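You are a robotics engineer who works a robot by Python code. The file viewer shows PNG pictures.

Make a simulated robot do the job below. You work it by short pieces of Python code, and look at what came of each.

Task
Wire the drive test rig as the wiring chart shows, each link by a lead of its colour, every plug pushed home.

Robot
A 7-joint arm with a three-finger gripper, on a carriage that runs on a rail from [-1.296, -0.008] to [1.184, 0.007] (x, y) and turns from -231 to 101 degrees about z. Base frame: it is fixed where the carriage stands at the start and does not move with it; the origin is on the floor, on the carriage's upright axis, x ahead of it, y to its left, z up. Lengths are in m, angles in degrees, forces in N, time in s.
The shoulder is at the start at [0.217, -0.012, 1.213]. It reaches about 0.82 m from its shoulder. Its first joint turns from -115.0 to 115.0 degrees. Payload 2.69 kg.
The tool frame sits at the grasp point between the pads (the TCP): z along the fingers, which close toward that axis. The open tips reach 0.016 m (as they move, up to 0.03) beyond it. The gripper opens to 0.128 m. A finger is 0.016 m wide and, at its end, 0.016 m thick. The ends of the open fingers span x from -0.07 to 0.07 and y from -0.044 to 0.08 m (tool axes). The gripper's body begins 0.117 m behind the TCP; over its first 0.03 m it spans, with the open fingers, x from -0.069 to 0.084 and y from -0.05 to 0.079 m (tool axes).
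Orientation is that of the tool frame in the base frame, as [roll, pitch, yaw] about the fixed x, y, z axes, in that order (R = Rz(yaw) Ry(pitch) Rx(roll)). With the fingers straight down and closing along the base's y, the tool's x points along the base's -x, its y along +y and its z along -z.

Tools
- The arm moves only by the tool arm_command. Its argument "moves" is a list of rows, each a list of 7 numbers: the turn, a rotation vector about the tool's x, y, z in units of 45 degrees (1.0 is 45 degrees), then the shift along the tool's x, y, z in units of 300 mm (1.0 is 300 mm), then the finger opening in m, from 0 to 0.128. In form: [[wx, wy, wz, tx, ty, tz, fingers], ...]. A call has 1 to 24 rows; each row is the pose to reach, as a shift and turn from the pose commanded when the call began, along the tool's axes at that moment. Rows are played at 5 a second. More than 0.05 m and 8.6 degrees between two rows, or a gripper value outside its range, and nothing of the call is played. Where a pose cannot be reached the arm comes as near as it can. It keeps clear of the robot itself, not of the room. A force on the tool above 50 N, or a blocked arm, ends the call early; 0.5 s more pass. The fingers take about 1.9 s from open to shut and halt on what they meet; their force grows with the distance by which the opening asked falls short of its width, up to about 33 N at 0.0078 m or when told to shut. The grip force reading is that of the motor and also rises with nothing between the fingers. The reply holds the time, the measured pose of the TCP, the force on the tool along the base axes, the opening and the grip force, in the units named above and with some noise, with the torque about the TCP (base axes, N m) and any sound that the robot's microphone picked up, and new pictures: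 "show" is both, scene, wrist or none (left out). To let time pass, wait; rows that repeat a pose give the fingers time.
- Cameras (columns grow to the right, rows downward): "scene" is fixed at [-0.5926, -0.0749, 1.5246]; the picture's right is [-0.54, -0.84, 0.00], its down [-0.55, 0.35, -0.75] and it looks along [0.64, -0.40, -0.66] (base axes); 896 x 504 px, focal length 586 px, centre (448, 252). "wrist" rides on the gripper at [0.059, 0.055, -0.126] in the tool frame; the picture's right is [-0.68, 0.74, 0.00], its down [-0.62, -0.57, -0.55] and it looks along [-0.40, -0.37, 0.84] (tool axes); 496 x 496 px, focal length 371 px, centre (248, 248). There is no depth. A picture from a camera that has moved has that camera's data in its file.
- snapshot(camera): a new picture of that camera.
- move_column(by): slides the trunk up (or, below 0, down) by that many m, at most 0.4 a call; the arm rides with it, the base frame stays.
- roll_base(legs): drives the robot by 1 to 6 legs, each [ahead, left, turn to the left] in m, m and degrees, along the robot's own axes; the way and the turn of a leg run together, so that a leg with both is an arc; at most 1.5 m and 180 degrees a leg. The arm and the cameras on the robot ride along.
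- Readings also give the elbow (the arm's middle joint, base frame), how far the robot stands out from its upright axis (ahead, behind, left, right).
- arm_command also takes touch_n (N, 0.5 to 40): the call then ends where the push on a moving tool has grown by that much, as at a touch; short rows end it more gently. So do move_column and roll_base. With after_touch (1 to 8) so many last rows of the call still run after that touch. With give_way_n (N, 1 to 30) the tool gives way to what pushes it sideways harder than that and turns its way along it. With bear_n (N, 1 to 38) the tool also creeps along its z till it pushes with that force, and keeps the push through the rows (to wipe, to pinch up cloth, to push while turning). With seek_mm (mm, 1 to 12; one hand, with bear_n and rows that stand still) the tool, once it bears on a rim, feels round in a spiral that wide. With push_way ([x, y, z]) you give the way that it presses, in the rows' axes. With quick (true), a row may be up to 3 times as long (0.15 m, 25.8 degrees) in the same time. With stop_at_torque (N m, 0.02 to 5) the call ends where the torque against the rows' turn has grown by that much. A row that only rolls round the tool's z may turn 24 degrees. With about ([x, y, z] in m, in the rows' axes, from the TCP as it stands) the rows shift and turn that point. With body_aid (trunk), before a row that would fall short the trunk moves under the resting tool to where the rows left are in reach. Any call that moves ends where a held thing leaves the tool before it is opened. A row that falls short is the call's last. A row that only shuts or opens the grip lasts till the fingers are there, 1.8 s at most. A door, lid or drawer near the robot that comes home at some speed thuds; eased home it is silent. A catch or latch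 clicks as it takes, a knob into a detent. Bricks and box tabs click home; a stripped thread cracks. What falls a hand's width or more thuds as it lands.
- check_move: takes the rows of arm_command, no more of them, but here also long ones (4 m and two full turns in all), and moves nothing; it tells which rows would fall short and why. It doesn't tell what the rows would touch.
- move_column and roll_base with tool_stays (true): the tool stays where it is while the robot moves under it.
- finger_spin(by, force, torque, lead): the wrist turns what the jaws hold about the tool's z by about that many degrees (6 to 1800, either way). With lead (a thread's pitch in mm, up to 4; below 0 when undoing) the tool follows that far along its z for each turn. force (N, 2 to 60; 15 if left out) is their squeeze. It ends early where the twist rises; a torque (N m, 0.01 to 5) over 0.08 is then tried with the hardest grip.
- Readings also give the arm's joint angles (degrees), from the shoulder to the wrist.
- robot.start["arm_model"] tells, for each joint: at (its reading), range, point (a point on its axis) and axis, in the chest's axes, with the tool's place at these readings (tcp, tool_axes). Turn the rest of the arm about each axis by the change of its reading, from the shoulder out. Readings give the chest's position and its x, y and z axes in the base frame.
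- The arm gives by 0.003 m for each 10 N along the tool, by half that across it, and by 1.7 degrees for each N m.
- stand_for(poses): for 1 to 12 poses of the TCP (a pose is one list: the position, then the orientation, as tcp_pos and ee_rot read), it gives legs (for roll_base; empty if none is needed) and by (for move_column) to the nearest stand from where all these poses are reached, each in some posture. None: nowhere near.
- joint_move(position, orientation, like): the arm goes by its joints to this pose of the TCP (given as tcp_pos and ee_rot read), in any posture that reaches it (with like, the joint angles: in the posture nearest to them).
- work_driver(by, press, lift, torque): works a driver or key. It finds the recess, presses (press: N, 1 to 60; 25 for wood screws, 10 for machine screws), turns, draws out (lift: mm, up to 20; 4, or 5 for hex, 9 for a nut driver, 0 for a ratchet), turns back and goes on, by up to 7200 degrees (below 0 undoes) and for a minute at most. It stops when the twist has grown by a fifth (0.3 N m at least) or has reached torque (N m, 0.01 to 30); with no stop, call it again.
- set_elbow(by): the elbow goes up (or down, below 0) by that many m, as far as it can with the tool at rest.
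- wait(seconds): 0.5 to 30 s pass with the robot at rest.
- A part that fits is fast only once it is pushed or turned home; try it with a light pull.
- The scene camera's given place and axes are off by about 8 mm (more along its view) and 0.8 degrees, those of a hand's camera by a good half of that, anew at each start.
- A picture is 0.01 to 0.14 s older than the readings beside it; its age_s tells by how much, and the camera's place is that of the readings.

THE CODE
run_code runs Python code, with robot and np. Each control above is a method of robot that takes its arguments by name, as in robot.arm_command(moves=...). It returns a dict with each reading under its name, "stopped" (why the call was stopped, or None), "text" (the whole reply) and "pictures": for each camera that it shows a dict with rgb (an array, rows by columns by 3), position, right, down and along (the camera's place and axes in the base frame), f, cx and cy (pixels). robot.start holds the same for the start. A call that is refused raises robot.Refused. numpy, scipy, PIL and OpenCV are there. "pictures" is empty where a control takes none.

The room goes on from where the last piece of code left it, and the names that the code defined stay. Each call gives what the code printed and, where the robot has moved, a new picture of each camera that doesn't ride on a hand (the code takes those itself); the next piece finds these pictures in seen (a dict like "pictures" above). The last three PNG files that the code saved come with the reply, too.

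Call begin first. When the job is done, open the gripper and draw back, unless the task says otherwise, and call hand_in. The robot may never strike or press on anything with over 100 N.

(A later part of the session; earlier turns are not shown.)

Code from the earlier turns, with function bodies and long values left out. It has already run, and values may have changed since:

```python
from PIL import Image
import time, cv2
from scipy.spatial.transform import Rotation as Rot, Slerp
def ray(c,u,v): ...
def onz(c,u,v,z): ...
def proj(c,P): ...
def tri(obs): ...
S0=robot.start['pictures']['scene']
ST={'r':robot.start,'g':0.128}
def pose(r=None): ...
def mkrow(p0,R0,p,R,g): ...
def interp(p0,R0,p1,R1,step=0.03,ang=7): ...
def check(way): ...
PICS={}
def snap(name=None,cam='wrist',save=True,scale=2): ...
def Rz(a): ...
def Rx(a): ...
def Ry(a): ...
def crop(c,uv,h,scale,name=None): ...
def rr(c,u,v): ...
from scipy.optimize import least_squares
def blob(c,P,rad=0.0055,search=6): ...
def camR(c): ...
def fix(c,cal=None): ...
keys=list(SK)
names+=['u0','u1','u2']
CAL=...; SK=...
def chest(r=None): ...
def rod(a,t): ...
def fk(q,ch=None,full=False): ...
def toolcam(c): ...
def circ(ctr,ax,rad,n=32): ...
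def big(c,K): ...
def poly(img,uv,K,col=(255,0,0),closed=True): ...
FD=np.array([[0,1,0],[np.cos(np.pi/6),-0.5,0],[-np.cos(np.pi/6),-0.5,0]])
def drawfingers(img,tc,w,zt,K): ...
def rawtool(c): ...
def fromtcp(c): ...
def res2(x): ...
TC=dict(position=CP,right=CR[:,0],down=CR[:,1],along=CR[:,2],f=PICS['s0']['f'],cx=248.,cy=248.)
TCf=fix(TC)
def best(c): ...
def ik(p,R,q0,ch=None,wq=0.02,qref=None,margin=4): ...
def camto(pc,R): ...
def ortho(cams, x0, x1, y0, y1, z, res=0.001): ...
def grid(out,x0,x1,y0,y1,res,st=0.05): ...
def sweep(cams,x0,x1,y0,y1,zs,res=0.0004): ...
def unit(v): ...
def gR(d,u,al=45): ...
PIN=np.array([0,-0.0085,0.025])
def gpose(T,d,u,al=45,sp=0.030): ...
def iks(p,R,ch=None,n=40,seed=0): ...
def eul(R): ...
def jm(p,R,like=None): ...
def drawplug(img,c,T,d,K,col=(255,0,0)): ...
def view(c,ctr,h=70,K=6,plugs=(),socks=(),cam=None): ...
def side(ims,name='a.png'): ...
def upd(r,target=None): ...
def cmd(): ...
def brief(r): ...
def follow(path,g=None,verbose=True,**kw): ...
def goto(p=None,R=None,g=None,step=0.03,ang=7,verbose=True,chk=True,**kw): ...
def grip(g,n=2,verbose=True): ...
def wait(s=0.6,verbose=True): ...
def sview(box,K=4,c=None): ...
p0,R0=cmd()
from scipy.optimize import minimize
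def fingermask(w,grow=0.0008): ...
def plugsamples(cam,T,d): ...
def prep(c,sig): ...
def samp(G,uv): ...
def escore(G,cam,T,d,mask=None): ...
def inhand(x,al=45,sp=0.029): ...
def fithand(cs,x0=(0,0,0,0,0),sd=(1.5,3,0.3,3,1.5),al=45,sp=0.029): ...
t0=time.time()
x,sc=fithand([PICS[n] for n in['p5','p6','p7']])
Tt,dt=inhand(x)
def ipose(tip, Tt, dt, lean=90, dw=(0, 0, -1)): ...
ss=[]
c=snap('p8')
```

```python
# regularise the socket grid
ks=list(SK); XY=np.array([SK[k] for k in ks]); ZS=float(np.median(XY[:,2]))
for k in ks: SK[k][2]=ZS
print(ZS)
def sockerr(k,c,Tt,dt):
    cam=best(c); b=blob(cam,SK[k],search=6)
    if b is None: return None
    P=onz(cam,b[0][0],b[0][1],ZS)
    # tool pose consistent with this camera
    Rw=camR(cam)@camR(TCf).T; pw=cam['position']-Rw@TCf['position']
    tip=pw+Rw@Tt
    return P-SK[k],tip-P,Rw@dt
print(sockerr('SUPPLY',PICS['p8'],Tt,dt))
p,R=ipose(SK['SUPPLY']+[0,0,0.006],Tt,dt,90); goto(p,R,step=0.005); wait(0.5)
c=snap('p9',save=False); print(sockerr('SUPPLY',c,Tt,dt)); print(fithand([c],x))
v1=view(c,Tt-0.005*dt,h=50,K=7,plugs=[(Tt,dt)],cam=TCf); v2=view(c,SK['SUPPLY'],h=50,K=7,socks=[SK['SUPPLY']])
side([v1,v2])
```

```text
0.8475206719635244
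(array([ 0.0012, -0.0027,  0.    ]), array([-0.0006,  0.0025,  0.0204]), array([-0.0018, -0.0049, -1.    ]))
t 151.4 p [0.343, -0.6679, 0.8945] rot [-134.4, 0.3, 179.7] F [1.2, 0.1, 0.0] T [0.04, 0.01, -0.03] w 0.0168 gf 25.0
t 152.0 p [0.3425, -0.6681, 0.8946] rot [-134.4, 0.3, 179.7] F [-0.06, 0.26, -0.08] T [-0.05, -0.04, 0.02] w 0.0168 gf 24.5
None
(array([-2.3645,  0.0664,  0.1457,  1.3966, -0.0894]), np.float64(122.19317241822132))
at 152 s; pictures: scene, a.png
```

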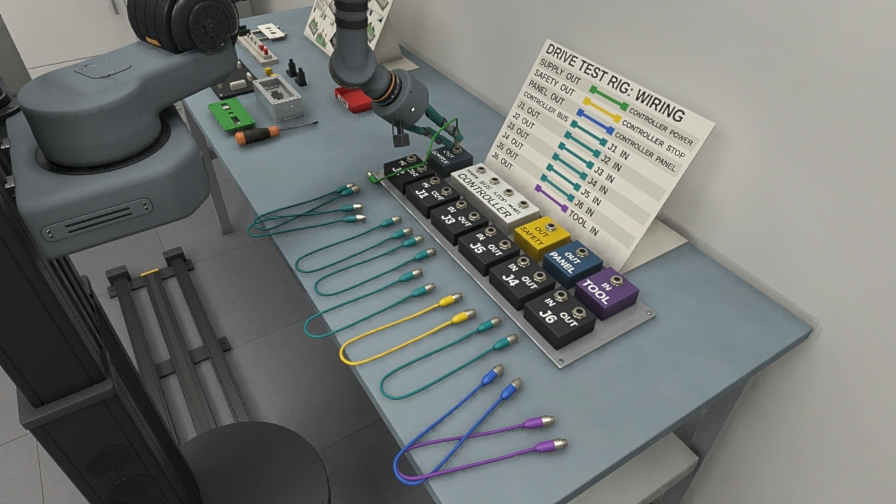

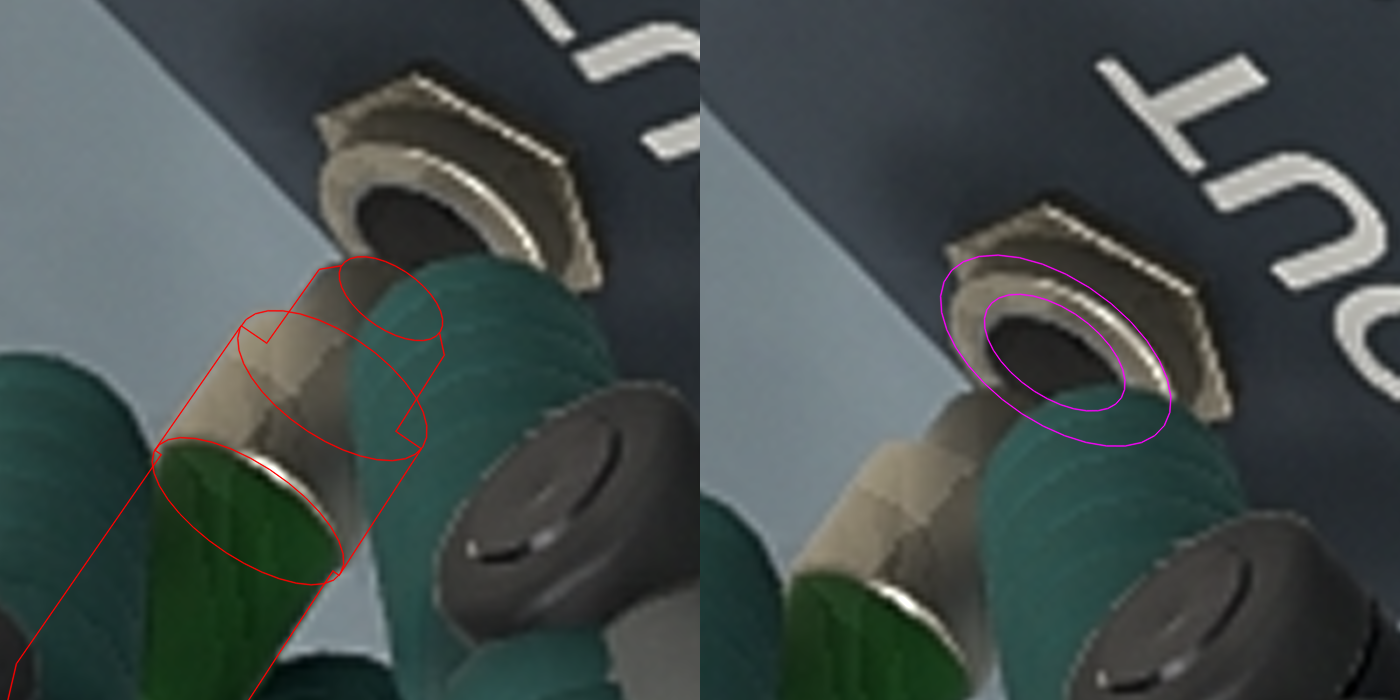

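```python
def avgcam(c):
    a=fromtcp(c); d=dict(c); d['position']=0.6*c['position']+0.4*a['position']
    Rm=Rot.from_matrix([camR(c),camR(a)]).mean().as_matrix(); d['right'],d['down'],d['along']=Rm.T
    return d
def bundle(names,search=6):
    global CAL,SK,TCf,ZS
    AV={n:avgcam(PICS[n]) for n in names}
    obs=[]
    for n in names:
        for k in keys:
            b=blob(fix(AV[n]),SK[k],search=search)
            if b: obs.append((n,k,b[0]))
    nn=[n for n in names if any(o[0]==n for o in obs)]
    idx={n:[i for i,o in enumerate(obs) if o[0]==n] for n in nn}
    ki=np.array([keys.index(o[1]) for o in obs]);Q=np.array([o[2] for o in obs])
    def res(x):
        X=np.c_[x[8:48].reshape(-1,2),np.full(20,x[7])];E=x[48:].reshape(-1,6);out=[]
        for j,n in enumerate(nn):
            cal=x[:7].copy();cal[:6]+=E[j]
            out.append((proj(fix(AV[n],cal),X[ki[idx[n]]])-Q[idx[n]]).ravel()/0.3)
        return np.concatenate(out+[(E/np.array([6e-4]*3+[1.2e-3]*3)).ravel(),[x[6]/0.002]])
    x0=np.r_[CAL,ZS,np.concatenate([SK[k][:2] for k in keys]),np.zeros(6*len(nn))]
    s=least_squares(res,x0,loss='soft_l1',x_scale=0.001,max_nfev=15)
    cov=np.linalg.inv(s.jac.T@s.jac); print('n',len(obs),len(nn),'rms',np.sqrt(np.mean(s.fun**2)),'cal',s.x[:8],'sd',np.sqrt(np.diag(cov))[:10])
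    CAL=s.x[:7];ZS=s.x[7];SK={k:np.r_[s.x[8+2*i:10+2*i],ZS] for i,k in enumerate(keys)};TCf=fix(TC)
    print({n:(s.x[48+6*j:51+6*j]*1000).round(1).tolist() for j,n in enumerate(nn)})
names2=names+['p6','p7','p8','w1','g15','g30']
bundle(names2)
print(TCf['position'],SK['SUPPLY'])
print(sockerr('SUPPLY',PICS['p8'],Tt,dt))
x,sc=fithand([PICS['p8'],PICS['p9']],x);print(x);Tt,dt=inhand(x)
print(sockerr('SUPPLY',PICS['p8'],Tt,dt))
```

```text
n 192 25 rms 0.28469958599711154 cal [-0.0056 -0.0004  0.0089 -0.0032  0.0014  0.0056 -0.0003  0.8484] sd [0.0002 0.0003 0.0006 0.0006 0.0006 0.0008 0.0013 0.0005 0.0003 0.0003]
{'s0': [0.3, 0.2, -0.6], 's1': [-0.2, -0.1, 0.4], 's2': [-0.3, -0.5, -0.2], 's3': [0.0, -0.2, -0.3], 's4': [0.5, 0.5, 0.2], 's5': [0.2, 0.9, 0.3], 't0': [-0.3, -0.2, -0.4], 't1': [0.2, -0.5, -0.6], 't2': [-0.1, 0.7, 0.2], 't3': [0.1, -0.3, -0.1], 't4': [-0.0, 0.3, -0.6], 't5': [-0.5, 0.4, 0.5], 't6': [0.2, 0.5, 0.4], 't7': [0.4, 0.5, 0.1], 't8': [-0.4, -0.6, 0.1], 't9': [0.5, 0.3, 0.5], 'u0': [-0.6, -0.3, -0.1], 'u1': [-0.4, 0.2, -0.1], 'u2': [-0.8, -0.2, 0.0], 'p6': [0.1, -0.1, 0.2], 'p7': [0.5, -0.3, 0.0], 'p8': [0.3, -0.1, -0.1], 'w1': [-0.2, -0.5, -0.1], 'g15': [0.1, 0.0, 0.1], 'g30': [0.1, 0.0, 0.1]}
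[ 0.0599  0.0472 -0.119 ] [ 0.3428 -0.6951  0.8484]
(array([-0.    , -0.0006,  0.    ]), array([-0.0001,  0.0007,  0.0196]), array([-0.0018, -0.0049, -1.    ]))
[-1.9141  0.1871  0.1168  1.57    0.2572]
(array([-0.    , -0.0006,  0.    ]), array([-0.    ,  0.0014,  0.0195]), array([ 0.    ,  0.0162, -0.9999]))
at 152 s; pictures: none, as the robot has not moved
```

```python
def tipnow(Tt):
    p,R=pose(); return p+R@Tt
p,R=ipose(SK['SUPPLY']+[0,0,0.003],Tt,dt,90); goto(p,R,step=0.005)
r=goto(p+[0,0,-0.012],R,step=0.0015,touch_n=4)
print(tipnow(Tt)-SK['SUPPLY'])
wait(0.6); print(tipnow(Tt)-SK['SUPPLY'])
c=snap('p10',save=False)
side([view(c,Tt-0.005*dt,h=50,K=7,plugs=[(Tt,dt)],cam=TCf),view(c,Tt-0.005*dt,h=50,K=7,cam=TCf)])
```

```text
t 154.8 p [0.3435, -0.6694, 0.8916] rot [-133.4, 0.2, 179.7] F [-0.3, -0.5, -0.5] T [0.0, 0.0, -0.01] w 0.0168 gf 25.3
t 156.7 p [0.3429, -0.6697, 0.8877] rot [-133.4, 0.2, 179.7] F [0.2, -1.1, -0.2] T [-0.04, -0.02, -0.02] w 0.0168 gf 25.3
   >> stopped in row 7: the force on the tool changed by as much as was asked; the commanded pose now lies on the row's line, as far along as the tool got
[-0.0001 -0.0006 -0.0008]
t 157.3 p [0.3429, -0.6697, 0.8877] rot [-133.4, 0.2, 179.7] F [0.23, -0.58, -0.12] T [-0.05, 0.02, 0.0] w 0.0168 gf 25.0
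[-0.0001 -0.0006 -0.0008]
at 157 s; pictures: scene, a.png
```

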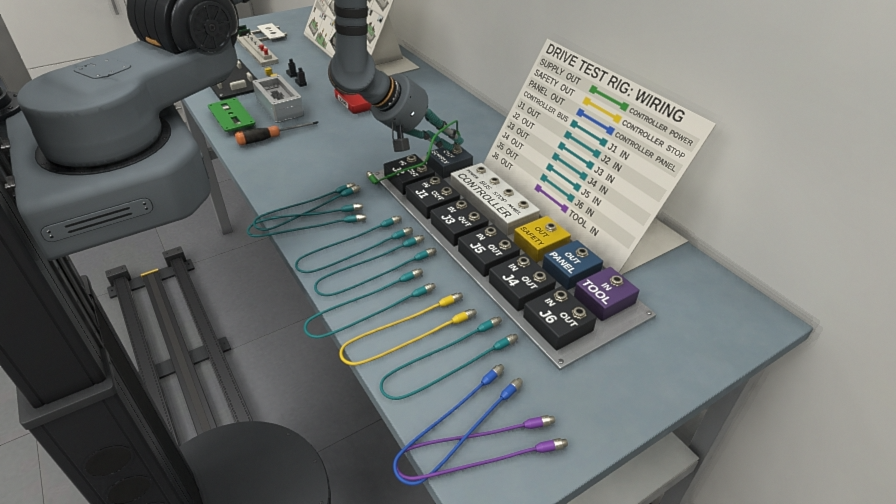

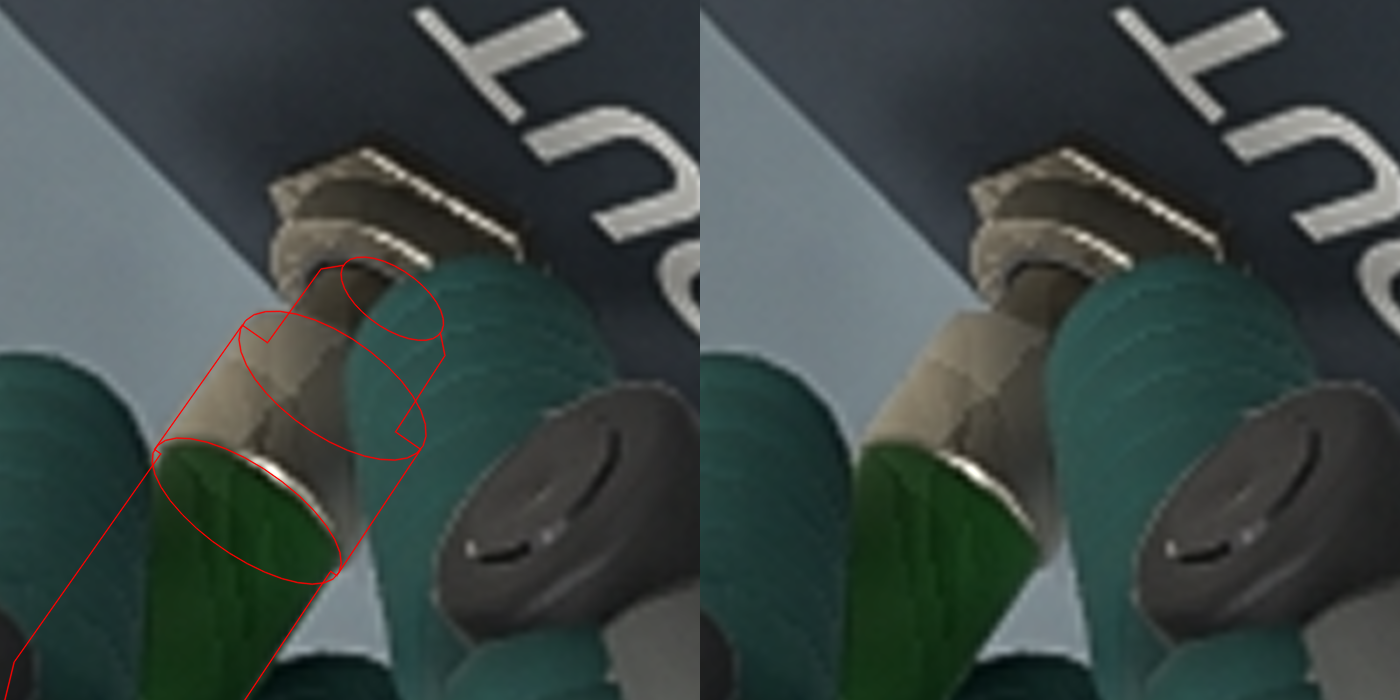

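```python
def step(dv,n=3,g=None):
    p0,R0=cmd(); tgt=(p0+np.array(dv),R0)
    if g is not None: ST['g']=g
    rows=[mkrow(p0,R0,tgt[0],R0,ST['g'])]+[mkrow(p0,R0,tgt[0],R0,ST['g'])]*(n-1)
    r=upd(robot.arm_command(moves=rows),tgt); return r
for i in range(9):
    r=step([0,0,-0.0015],4); brief(r); print('    depth',((tipnow(Tt)-SK['SUPPLY'])*1000).round(1),'cmd',((cmd()[0]+cmd()[1]@Tt-SK['SUPPLY'])*1000).round(1))
    if np.linalg.norm(r.get('mean force',r['force']))>14: break
c=snap('p11',save=False)
side([view(c,Tt-0.005*dt,h=50,K=7,plugs=[(Tt,dt)],cam=TCf),view(c,Tt-0.005*dt,h=50,K=7,cam=TCf)])
```

```text
t 160.3 p [0.3429, -0.6696, 0.8875] rot [-133.3, 0.2, 179.7] F [0.1, 0.98, 3.37] T [-0.08, 0.02, -0.02] w 0.0168 gf 25.2
    depth [-0.1 -0.5 -1. ] cmd [-0.1 -0.6 -2.3]
t 161.2 p [0.3429, -0.6695, 0.8873] rot [-133.1, 0.3, 179.6] F [-0.48, 1.45, 5.34] T [-0.15, 0.05, -0.01] w 0.0168 gf 25.1
    depth [-0.1 -0.6 -1.1] cmd [-0.1 -0.6 -3.8]
t 162.1 p [0.3435, -0.6691, 0.8858] rot [-133.0, 0.3, 179.7] F [-0.32, 1.4, 7.12] T [-0.11, 0.02, 0.05] w 0.0168 gf 25.7
    depth [ 0.6 -0.3 -2.5] cmd [-0.1 -0.6 -5.3]
t 163.0 p [0.3422, -0.6695, 0.885] rot [-132.9, 0.2, 179.6] F [-0.58, 1.52, 8.73] T [-0.19, 0.0, -0.03] w 0.0168 gf 25.2
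    depth [-0.9 -0.7 -3.3] cmd [-0.1 -0.6 -6.8]
t 163.9 p [0.343, -0.6687, 0.8848] rot [-132.7, 0.3, 179.9] F [-0.31, 1.48, 10.79] T [-0.21, 0.04, -0.03] w 0.0168 gf 24.8
    depth [ 0.1 -0.1 -3.4] cmd [-0.1 -0.6 -8.3]
t 164.8 p [0.3431, -0.6695, 0.882] rot [-133.0, 0.2, 179.7] F [-0.51, 0.82, 8.83] T [-0.19, -0.01, 0.01] w 0.0168 gf 25.1
   >> heard: snap
    depth [ 0.1 -0.7 -6.3] cmd [-0.1 -0.6 -9.8]
t 165.7 p [0.3417, -0.67, 0.8807] rot [-133.0, 0.2, 179.7] F [-0.4, 1.0, 8.61] T [-0.19, 0.05, 0.0] w 0.0168 gf 25.0
    depth [-1.3 -1.2 -7.6] cmd [ -0.1  -0.6 -11.3]
t 166.6 p [0.343, -0.6693, 0.8796] rot [-132.7, 0.3, 179.8] F [-0.04, 1.11, 9.59] T [-0.24, -0.02, -0.01] w 0.0168 gf 25.2
    depth [ 0.1 -0.7 -8.6] cmd [ -0.1  -0.6 -12.8]
t 167.5 p [0.343, -0.6693, 0.8795] rot [-132.5, 0.1, 179.7] F [-0.94, 2.61, 13.29] T [-0.28, 0.02, -0.02] w 0.0168 gf 25.0
    depth [-0.1 -0.8 -8.6] cmd [ -0.1  -0.6 -14.3]
at 168 s; pictures: scene, a.png
```

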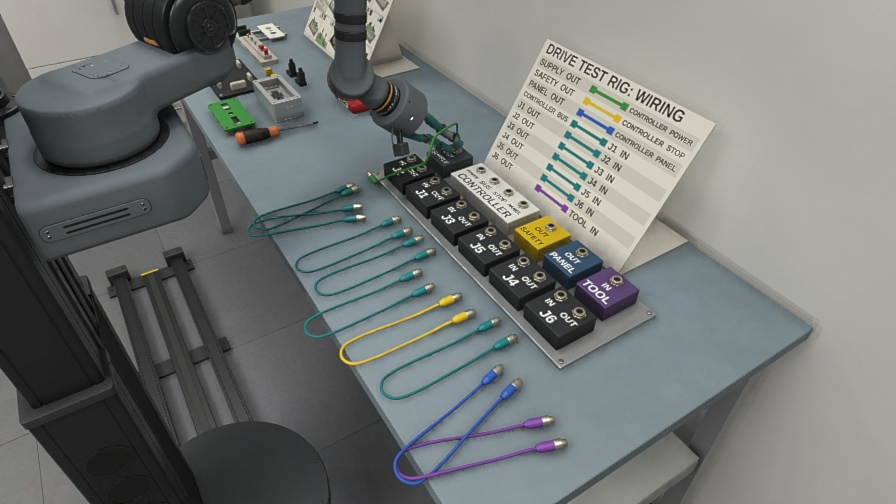

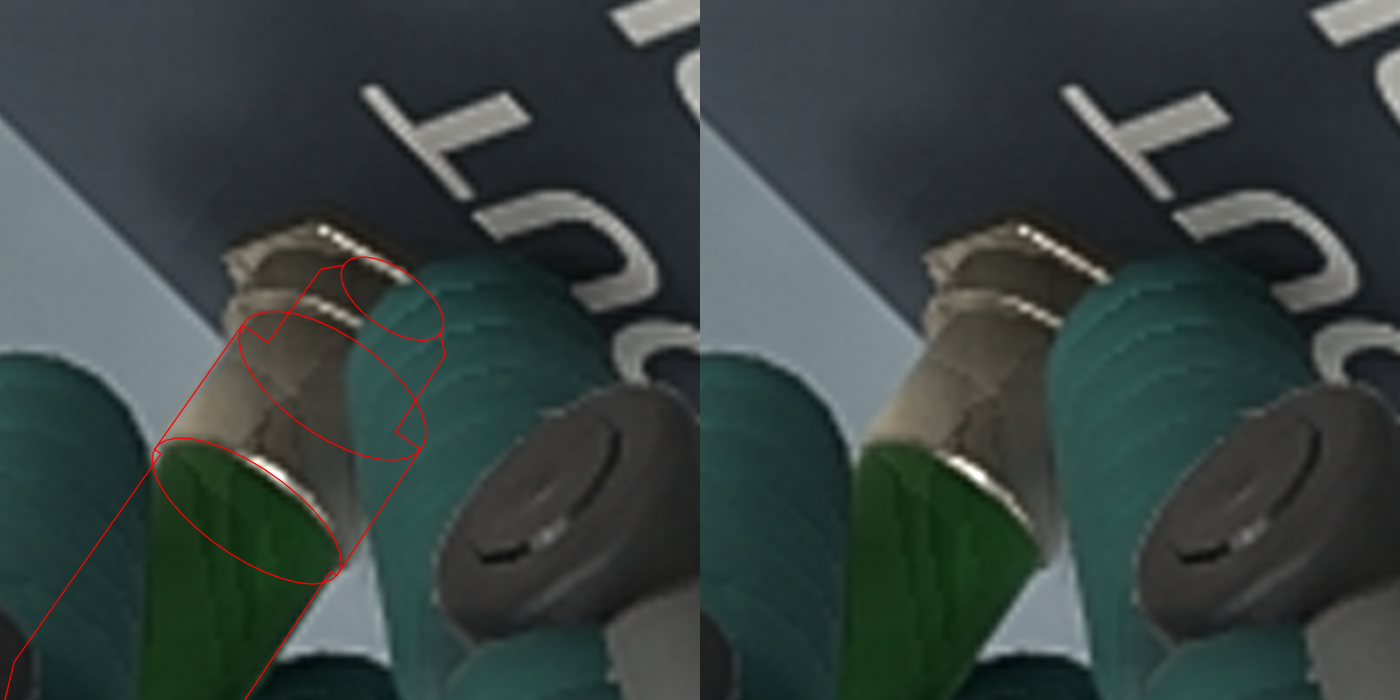

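```python
def rep(r,k): brief(r); print('    depth',((tipnow(Tt)-SK[k])*1000).round(1),'cmd',((cmd()[0]+cmd()[1]@Tt-SK[k])*1000).round(1))
r=step([0,0,-0.0015],4); rep(r,'SUPPLY')
r=step([0,0,0.007],4); rep(r,'SUPPLY')
r=step([0,0,0.001],4); rep(r,'SUPPLY')
r=step([0,0,-0.002],4); rep(r,'SUPPLY')
grip(0.028,2)
p0,R0=cmd()
goto(p0-R0[:,2]*0.06,step=0.01,touch_n=4)
c=snap('p12')
sview((330,90,530,290),5).save('b.png')
```

```text
t 170.5 p [0.343, -0.6693, 0.8794] rot [-132.3, 0.2, 179.7] F [0.09, 1.98, 14.01] T [-0.32, 0.04, -0.03] w 0.0168 gf 25.5
    depth [-0.  -0.9 -8.6] cmd [-0.  -0.9 -8.6]
t 171.5 p [0.343, -0.6695, 0.8799] rot [-133.3, 0.3, 179.7] F [1.57, -1.23, 2.81] T [-0.14, 0.0, 0.03] w 0.0168 gf 25.4
    depth [ 0.1 -0.5 -8.6] cmd [ 0.1 -0.5 -8.6]
t 172.4 p [0.3429, -0.6695, 0.8799] rot [-133.2, 0.3, 179.7] F [1.56, -1.63, 2.84] T [-0.12, -0.04, 0.02] w 0.0168 gf 25.4
    depth [-0.  -0.5 -8.5] cmd [ 0.1 -0.5 -7.6]
t 173.3 p [0.3429, -0.6694, 0.8798] rot [-133.1, 0.3, 179.7] F [1.46, -1.03, 4.88] T [-0.12, -0.01, 0.05] w 0.0168 gf 24.7
    depth [-0.  -0.5 -8.6] cmd [ 0.1 -0.5 -9.6]
t 174.6 p [0.3426, -0.6686, 0.8816] rot [-133.1, 0.3, 179.7] F [0.15, 0.15, 1.37] T [0.01, 0.0, -0.01] w 0.0277 gf 0.0
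t 177.4 p [0.343, -0.6265, 0.9194] rot [-133.5, 0.2, 179.8] F [0.8, -0.2, -0.7] T [0.03, 0.0, 0.01] w 0.0277 gf 0.1
at 177 s; pictures: scene, p12.png, b.png
```

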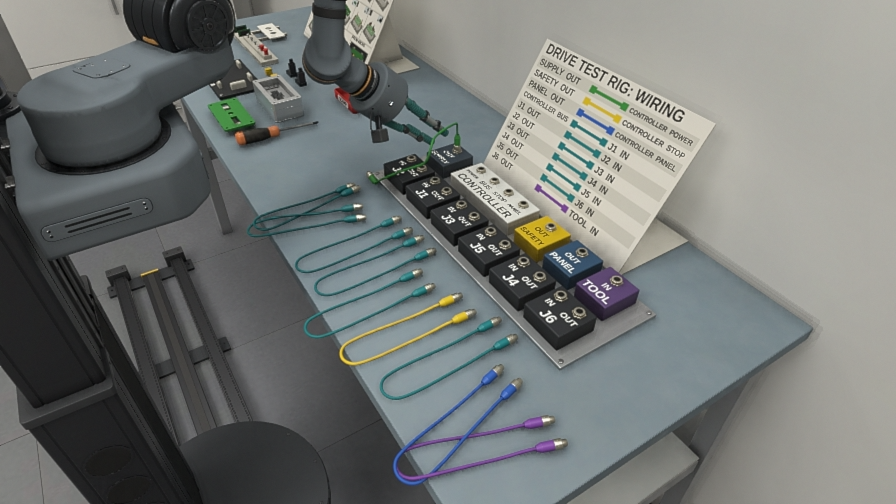

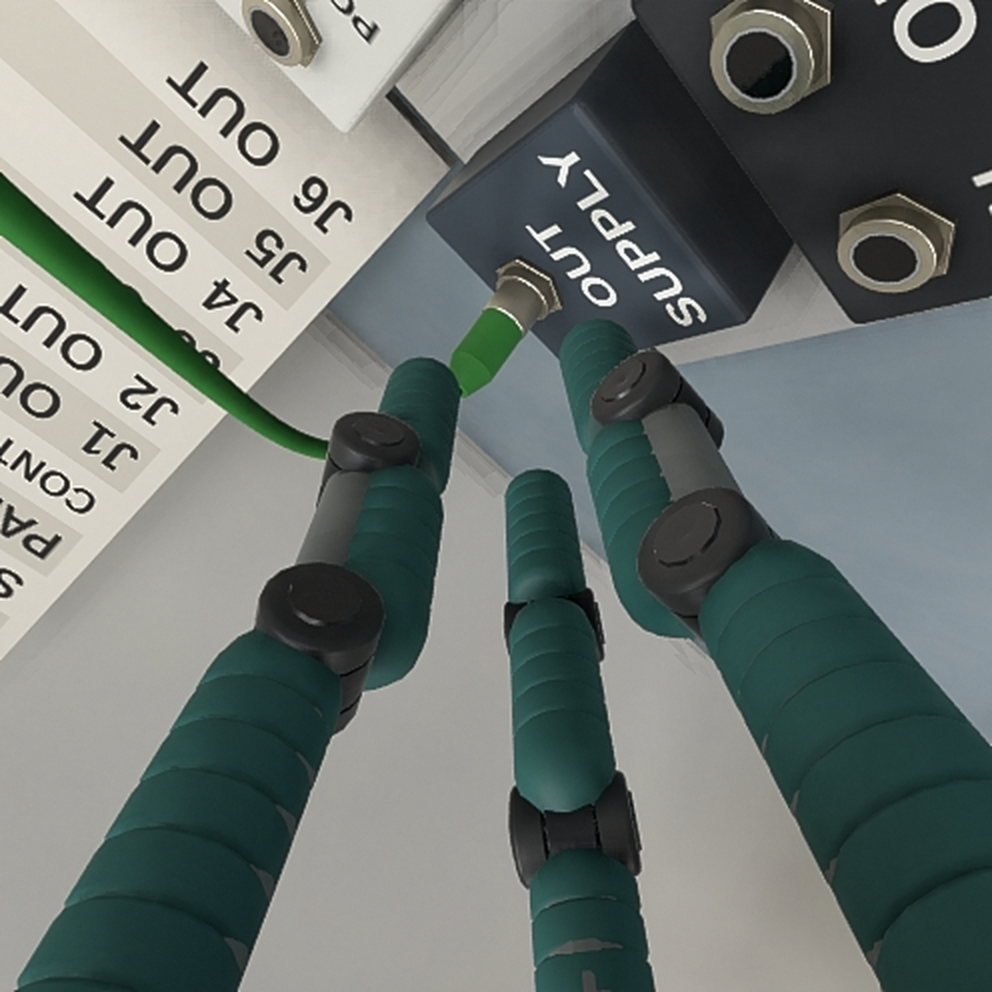

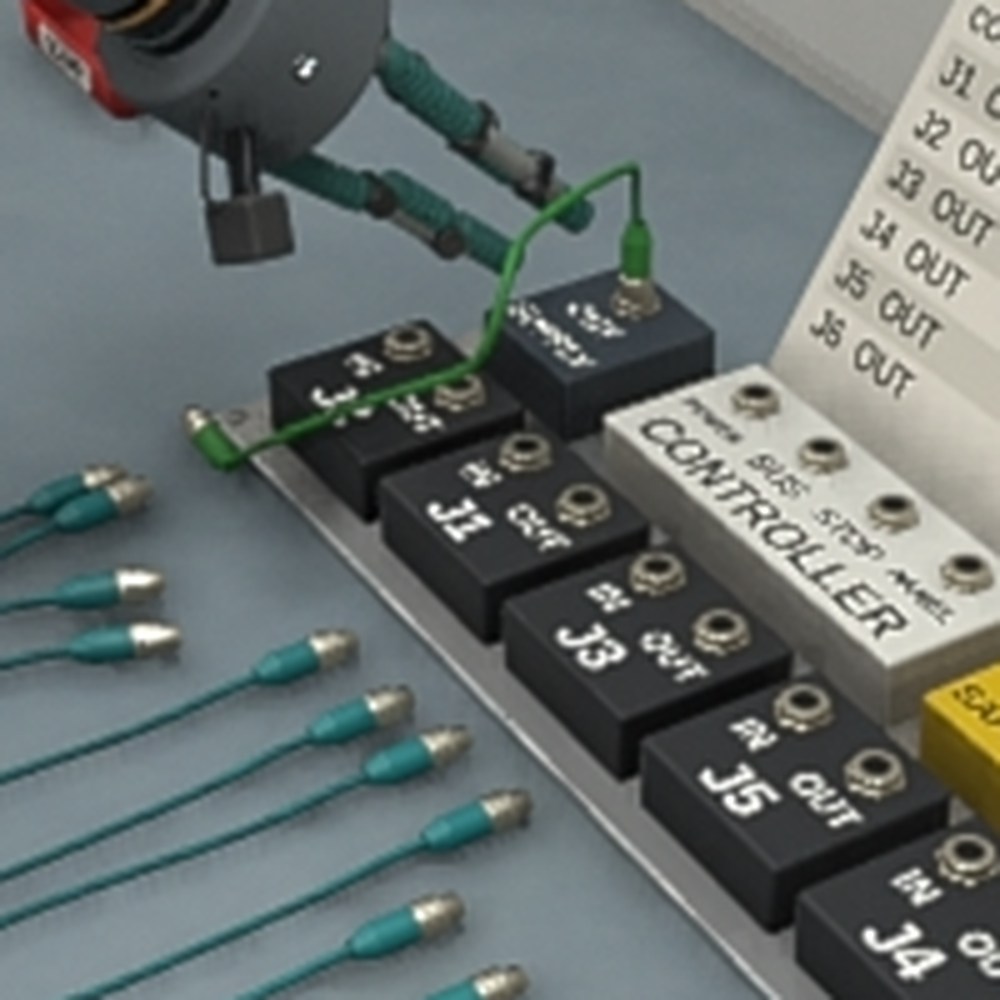

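```python
def upd(r,target=None):
    if 'tcp_pos' in r:
        ST['r']=r; pm,Rm=pose(r)
        F=np.array(r.get('mean force',r['force'])); f=np.linalg.norm(F)
        if target is None or r.get('stopped') or np.linalg.norm(pm-target[0])>0.005+0.0006*f or np.degrees(Rot.from_matrix(target[1].T@Rm).magnitude())>2+0.15*f:
            ST['cmd']=(pm,Rm)
        else:
            k=0.35 if f<1.5 else 0.0
            p,R=target
            ST['cmd']=(p+k*(pm-p),R@Rot.from_rotvec(k*Rot.from_matrix(R.T@Rm).as_rotvec()).as_matrix())
    return r
# scene camera
sp0={'SUPPLY':(339,455),'J2I':(180,484),'J2O':(217,517),'J1I':(262,559),'J1O':(302,596),'J3I':(354,643),'J3O':(399,684),'J5I':(457,736),'J5O':(508,783),'J4I':(573,841),'J4O':(631,893),'J6I':(703,961),'J6O':(768,1021),'POWER':(423,522),'BUS':(470,560),'STOP':(519,600),'CPANEL':(571,643),'SAFETY':(667,721),'PANEL':(777,809),'TOOL':(899,909)}
sobs=[(SK[k],np.array([(u+0.5)/3.5-0.5+360,(v+0.5)/3.5-0.5+20])) for k,(u,v) in sp0.items()]
# plug tips on the bench from the top view
for (u,v),P in [((1180,1059),[-0.3215,-0.4475,0.807]),((1137,975),[-0.2835,-0.4560,0.807]),((405,69),[0.4938,-0.4917,0.807])]:
    pass
def sres(x):
    c=fix(S0,np.r_[x,0]); return np.r_[np.concatenate([proj(c,P)-q for P,q in sobs])/0.4,x[:3]/0.01,x[3:]/0.015]
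s=least_squares(sres,np.zeros(6),x_scale=0.01); SCAL=np.r_[s.x,0]; print(SCAL,np.sqrt(np.mean(s.fun**2)))
SC=fix(S0,SCAL)
print(onz(SC,343.5,159.5,0.807),onz(SC,356,168,0.807))
print('tip',onz(SC,330+190/5,90+410/5,0.807),'rear',onz(SC,330+232/5,90+464/5,0.807))
def best(c):
    if c['rgb'].shape[1]!=496:
        d=dict(SC); d['rgb']=c['rgb']; return d
    return fix(avgcam(c))
p0,R0=cmd()
goto([0.36,-0.52,1.03],R0)
pl,Rl=gpose([0.43,-0.52,0.96],[1,0,0],[0,0,1])
print(check([(pl,Rl)]),ST['r']['joint angles'])
```

```text
[ 0.0022  0.0057  0.0002  0.0049  0.0014 -0.01    0.    ] 0.44624162965926106
[ 0.497  -0.4895  0.807 ] [ 0.4499 -0.4985  0.807 ]
tip [ 0.4214 -0.5141  0.807 ] rear [ 0.3738 -0.5107  0.807 ]
t 179.4 p [0.3582, -0.5203, 1.0293] rot [-133.6, 0.1, 179.9] F [-0.2, -0.5, -0.5] T [0.0, 0.01, 0.03] w 0.0277 gf 0.0
every row is in reach [-72.8, 62.9, 36.8, 147.9, 25.4, -59.8, -72.6]
at 179 s; pictures: scene
```

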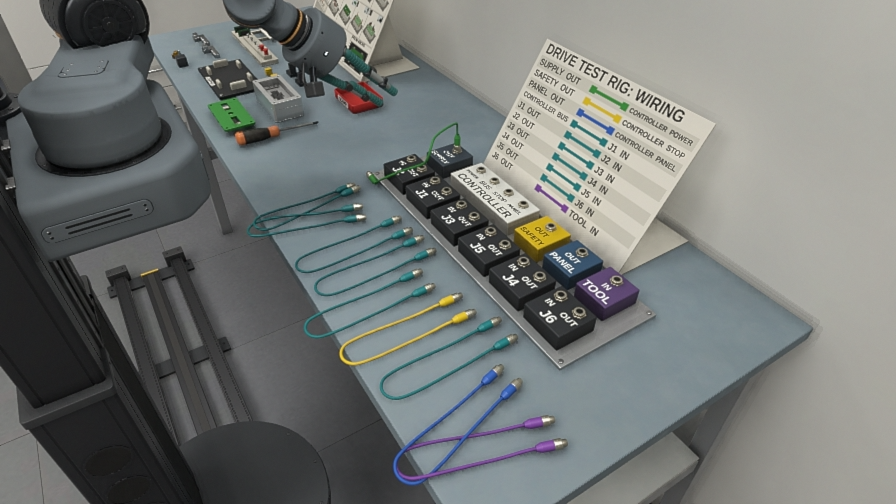

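```python
goto(pl,Rl,g=0.09); print(ST['r']['joint angles'])
wait(0.5,False); c1=snap('q1',save=False)
goto(pl+[-0.02,0.07,-0.02],Rl); wait(0.5,False); c2=snap('q2',save=False)
side([Image.fromarray(c['rgb']).resize((800,800),Image.LANCZOS) for c in(c1,c2)])
P=np.array([0.398,-0.512,0.807])
side([view(c,P,h=60,K=6) for c in(c1,c2)],'b.png')
```

```text
t 183.5 p [0.39, -0.5204, 0.9834] rot [135.1, -0.3, 89.9] F [0.9, 0.7, 0.1] T [-0.01, 0.0, 0.01] w 0.0894 gf 0.1
[-0.8, -2.2, 50.4, 122.7, -80.0, -52.5, 114.0]
t 185.1 p [0.3673, -0.4495, 0.9637] rot [134.9, 0.0, 89.9] F [0.3, 0.3, -0.4] T [0.01, -0.02, -0.01] w 0.0894 gf 0.1
at 186 s; pictures: scene, a.png, b.png
```

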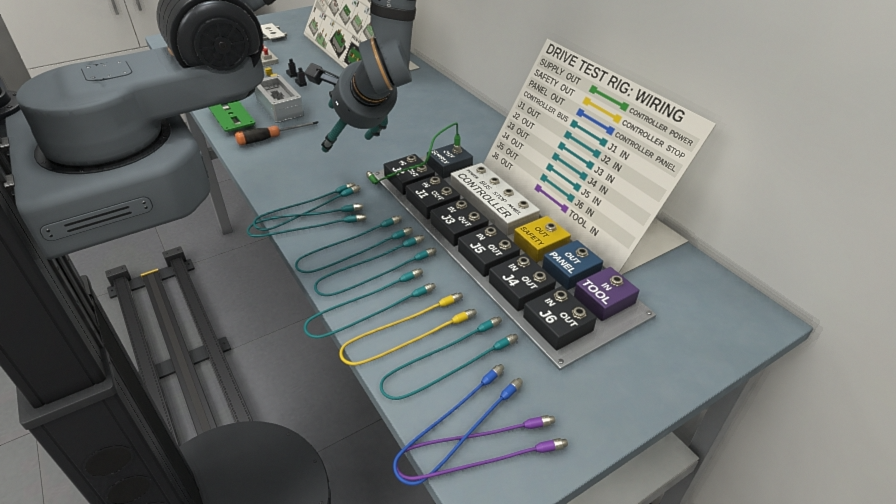

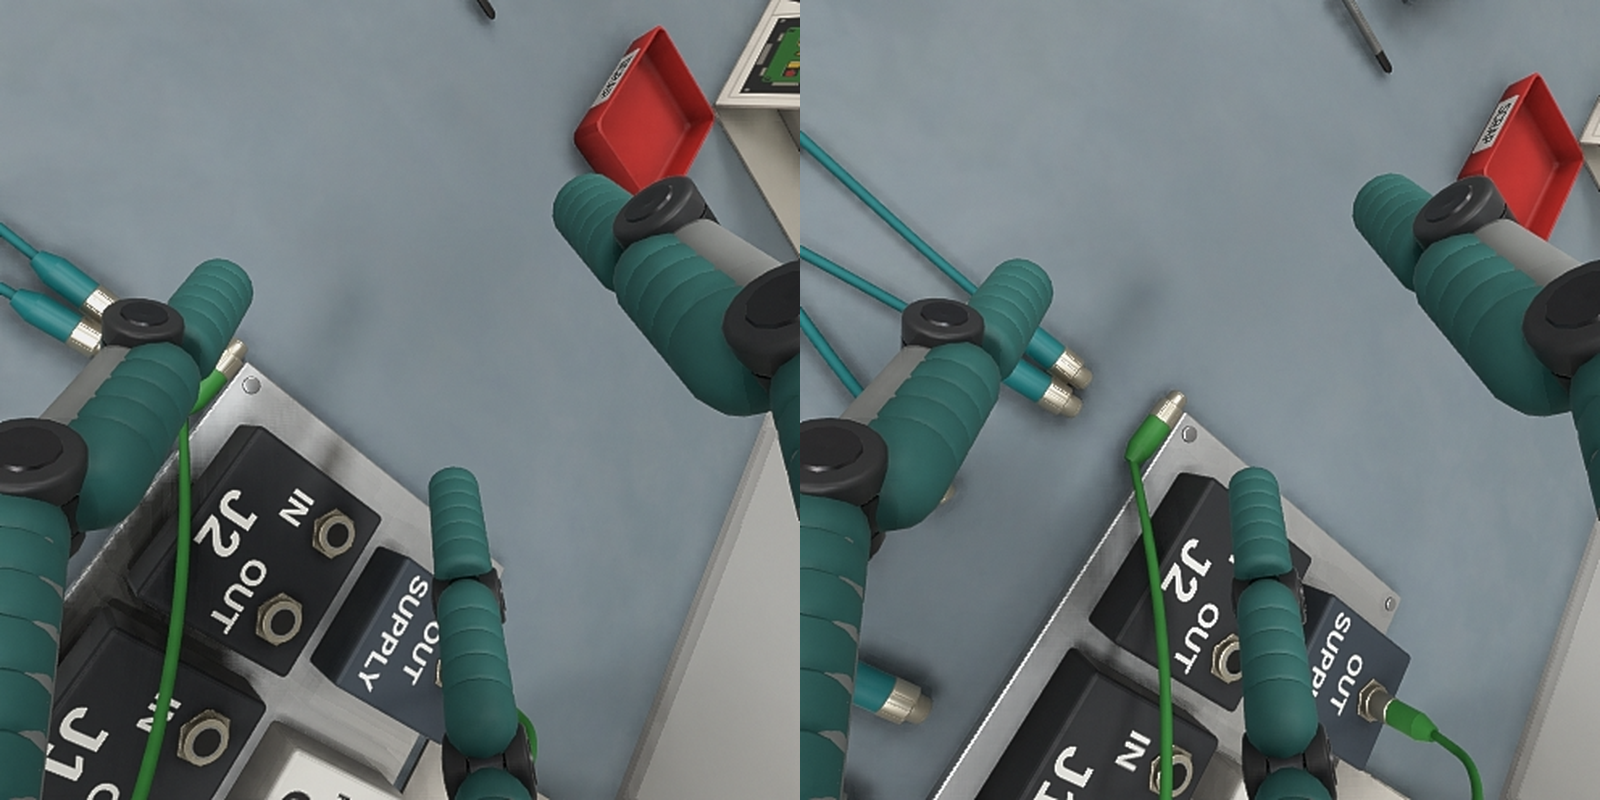

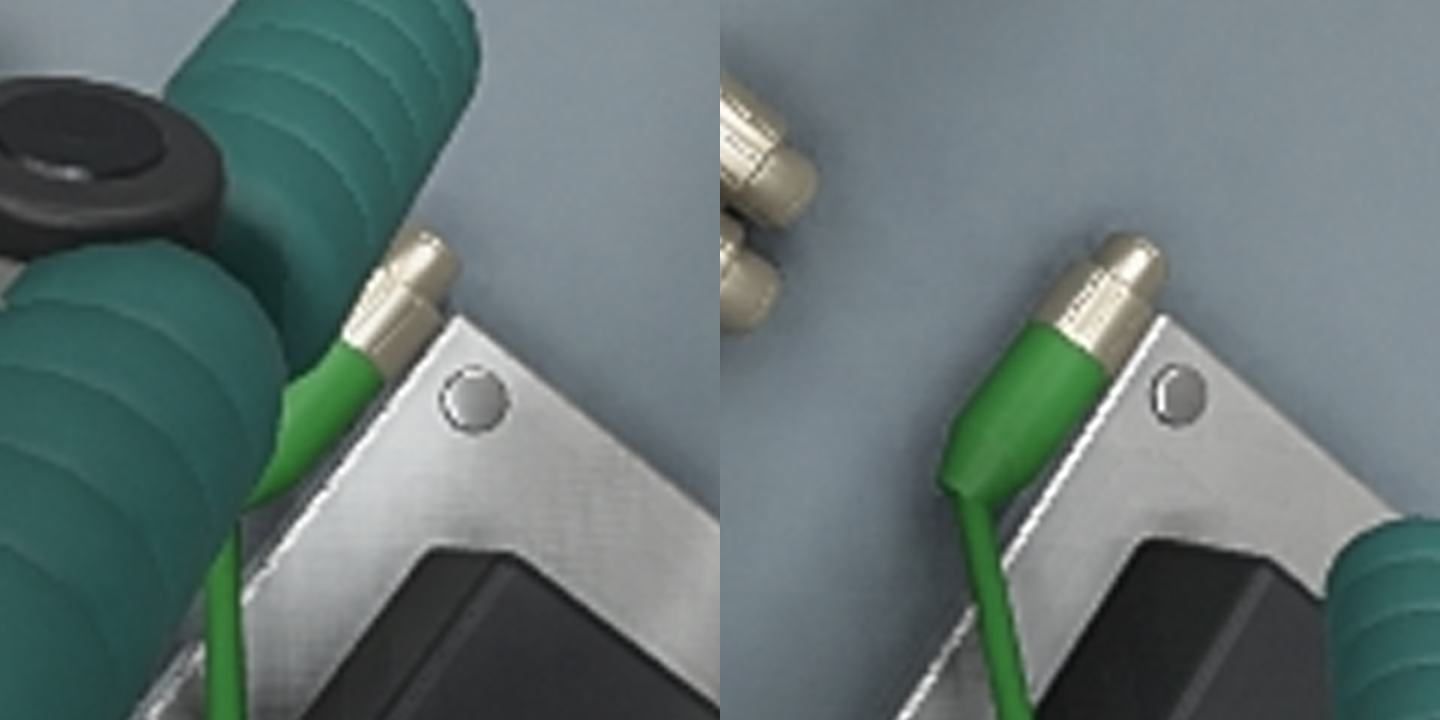

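```python
cams=[best(PICS[n]) for n in ['s3','s4','t0','t1','t3']]
zs=np.arange(0.825,0.850,0.001); s=sweep(cams,0.222,0.275,-0.575,-0.54,zs); print('J1 top',zs[s.argmin()])
cams=[best(PICS[n]) for n in ['s2','s3','t5','t4','u1']]
zs=np.arange(0.825,0.850,0.001); s=sweep(cams,0.11,0.20,-0.68,-0.645,zs); print('ctrl top',zs[s.argmin()])
cams=[best(PICS[n]) for n in ['s4','s5','t0','m0','m1','w1','q1','q2']]
zs=np.arange(0.798,0.812,0.0005); s=sweep(cams,0.397,0.415,-0.532,-0.514,zs,0.0002); print('plate screw',zs[s.argmin()])
ZB=0.840
o=ortho([best(PICS[n]) for n in ['s0','s1','s2','s3','s4']],-0.24,0.44,-0.76,-0.49,ZB,0.0004)
Image.fromarray(grid(o,-0.24,0.44,-0.76,-0.49,0.0004,0.02)).save('a.png')
def fitplug(cs,T0,d0,sd=(3,3,3,8,8),zfix=None,sigs=(2.5,1.0),nst=4):
    cams=[best(c) for c in cs]; T0=np.array(T0,float); d0=unit(d0); sd=np.array(sd,float)
    e1=unit(np.cross(d0,[0,0,1])) if abs(d0[2])<0.95 else np.array([1.,0,0]); e2=np.cross(e1,d0)
    def par(x):
        d=unit(d0+np.tan(np.radians(x[3]))*e1+np.tan(np.radians(x[4]))*e2)
        return T0-0.02*d0+1e-3*(x[0]*d0+x[1]*e1+x[2]*e2)+0.02*d,d
    mks=[cv2.GaussianBlur((fingermask(c['width'])>0).astype(np.float32),(0,0),0.8)[...,None] if c['rgb'].shape[1]==496 else None for c in cs]
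    x=np.zeros(5);rng=np.random.default_rng(0)
    for sig in sigs:
        Gs=[prep(c,sig) for c in cs]
        def f(x):
            T,d=par(x); return -sum(escore(G,cam,T,d,m) for G,cam,m in zip(Gs,cams,mks))+np.sum((x/sd)**2)
        st=[x]+[x+rng.normal(size=5)*sd*(0.6 if sig>1.5 else 0.2) for _ in range(nst if sig>1.5 else 1)]
        b=min([minimize(f,s,method='Nelder-Mead',options=dict(initial_simplex=np.vstack([s,s+np.diag(sd*0.4)]),xatol=0.05,fatol=0.03)) for s in st],key=lambda s:s.fun);x=b.x
    T,d=par(x); print('fit',T,d,'az %.1f el %.1f'%(np.degrees(np.arctan2(d[1],d[0])),np.degrees(np.arcsin(d[2]))),x.round(1),round(-b.fun/len(cs)))
    return T,d
c1,c2=PICS['q1'],PICS['q2']
T,d=fitplug([c1,c2],[0.419,-0.511,0.807],[1,-0.05,-0.05])
side([view(c,T-0.02*d,h=40,K=8,plugs=[(T,d)]) for c in(c1,c2)],'b.png')
```

```text
J1 top 0.843
ctrl top 0.842
plate screw 0.8079999999999989
fit [ 0.4127 -0.5147  0.7957] [ 0.886  -0.1921 -0.4221] az -12.2 el -25.0 [ -3.9   1.   -4.1   9.2 -22.4] 160
at 186 s; pictures: a.png, b.png
```

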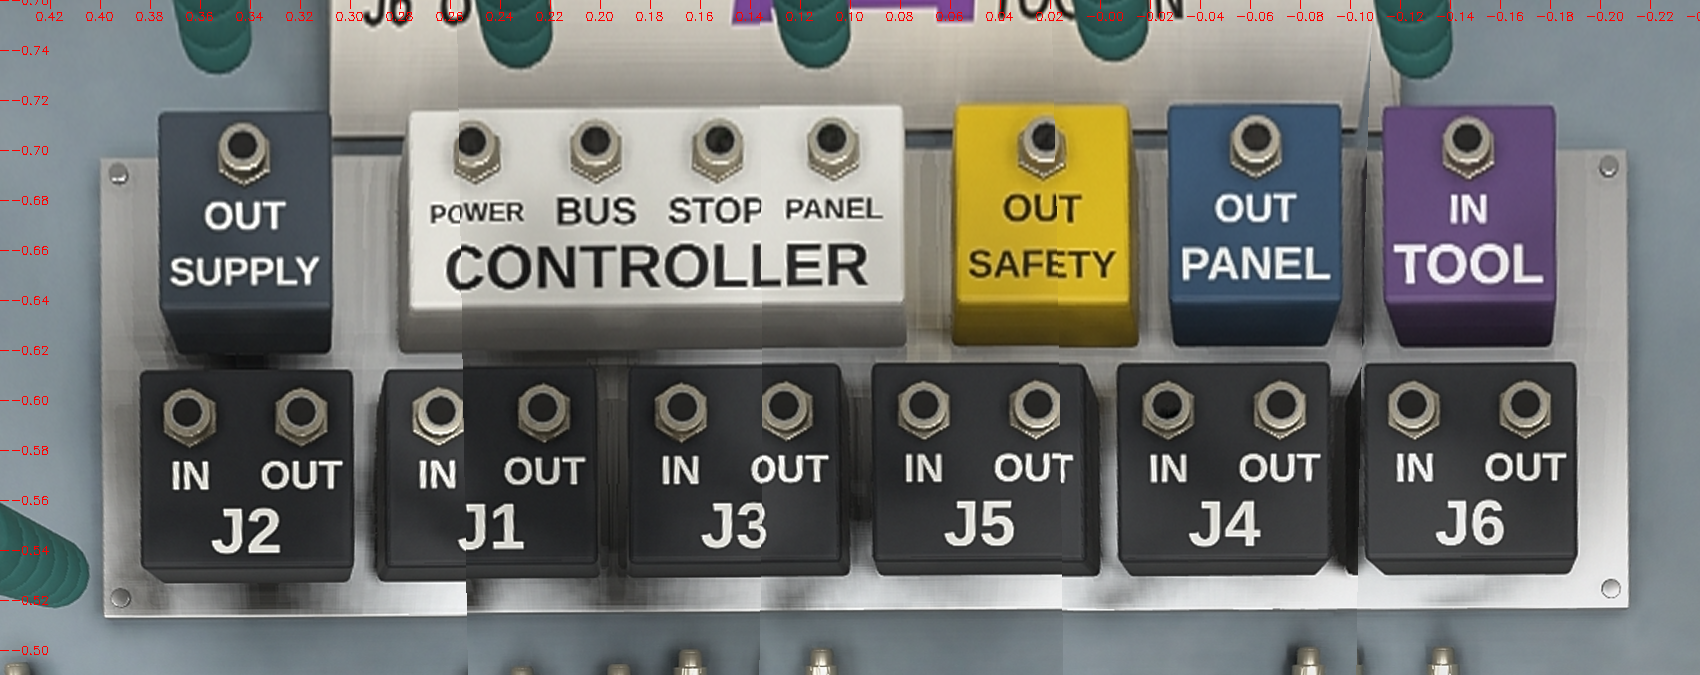

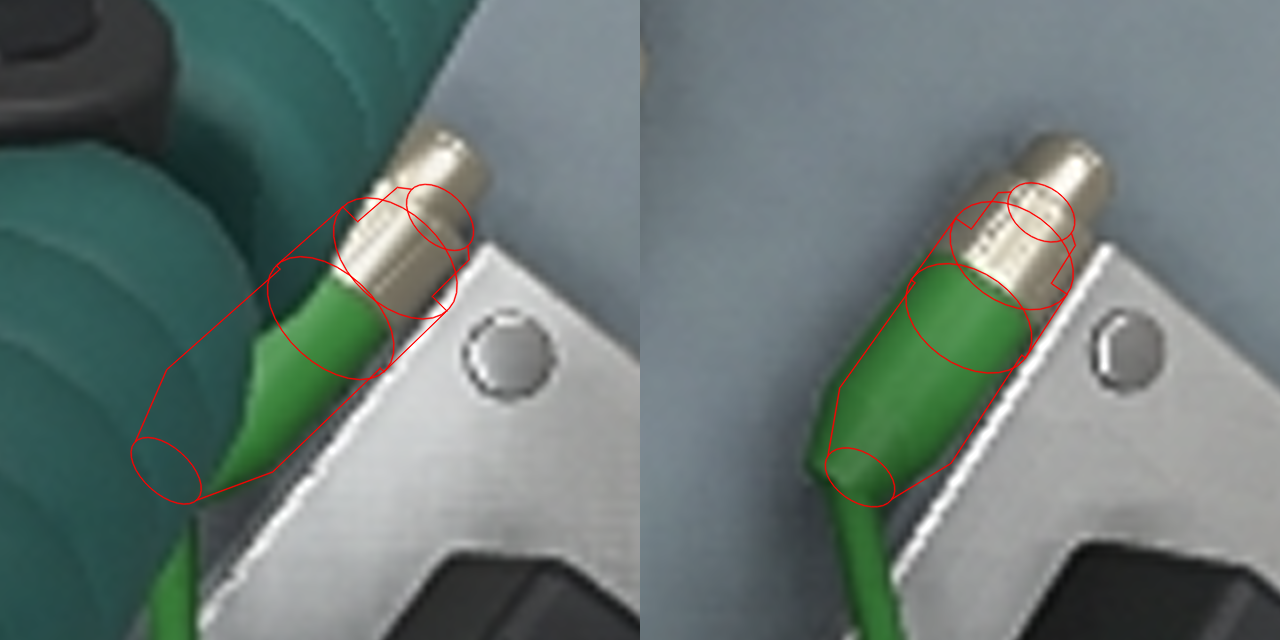

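```python
goto([0.385,-0.475,0.91],Rl,g=0.10); wait(0.5,False); c3=snap('q3',save=False)
cam=best(c2);u0,v0=proj(cam,[0.398,-0.512,0.807])
tp=onz(cam,u0-60+(1140-720)/6,v0-60+245/6,0.807);rp=onz(cam,u0-60+(962-720)/6,v0-60+487/6,0.809);print(tp,rp,np.linalg.norm(tp-rp))
T,d=fitplug([c1,c2,c3],tp,tp-rp,sd=(1.5,1.5,1.5,4,5),sigs=(1.5,0.9))
side([view(c,T-0.02*d,h=40,K=7,plugs=[(T,d)]) for c in(c1,c2,c3)],'b.png')
```

```text
t 186.6 p [0.3853, -0.4757, 0.9095] rot [134.9, -0.2, 90.1] F [-0.1, -1.1, -0.1] T [-0.03, -0.01, 0.0] w 0.0996 gf 0.0
[ 0.4166 -0.5099  0.807 ] [ 0.3733 -0.507   0.809 ] 0.04342052120005626
fit [ 0.4126 -0.514   0.7995] [ 0.9139 -0.2039 -0.3511] az -12.6 el -20.6 [ -2.1   1.5  -1.5   8.6 -18.1] 161
at 187 s; pictures: scene, b.png
```

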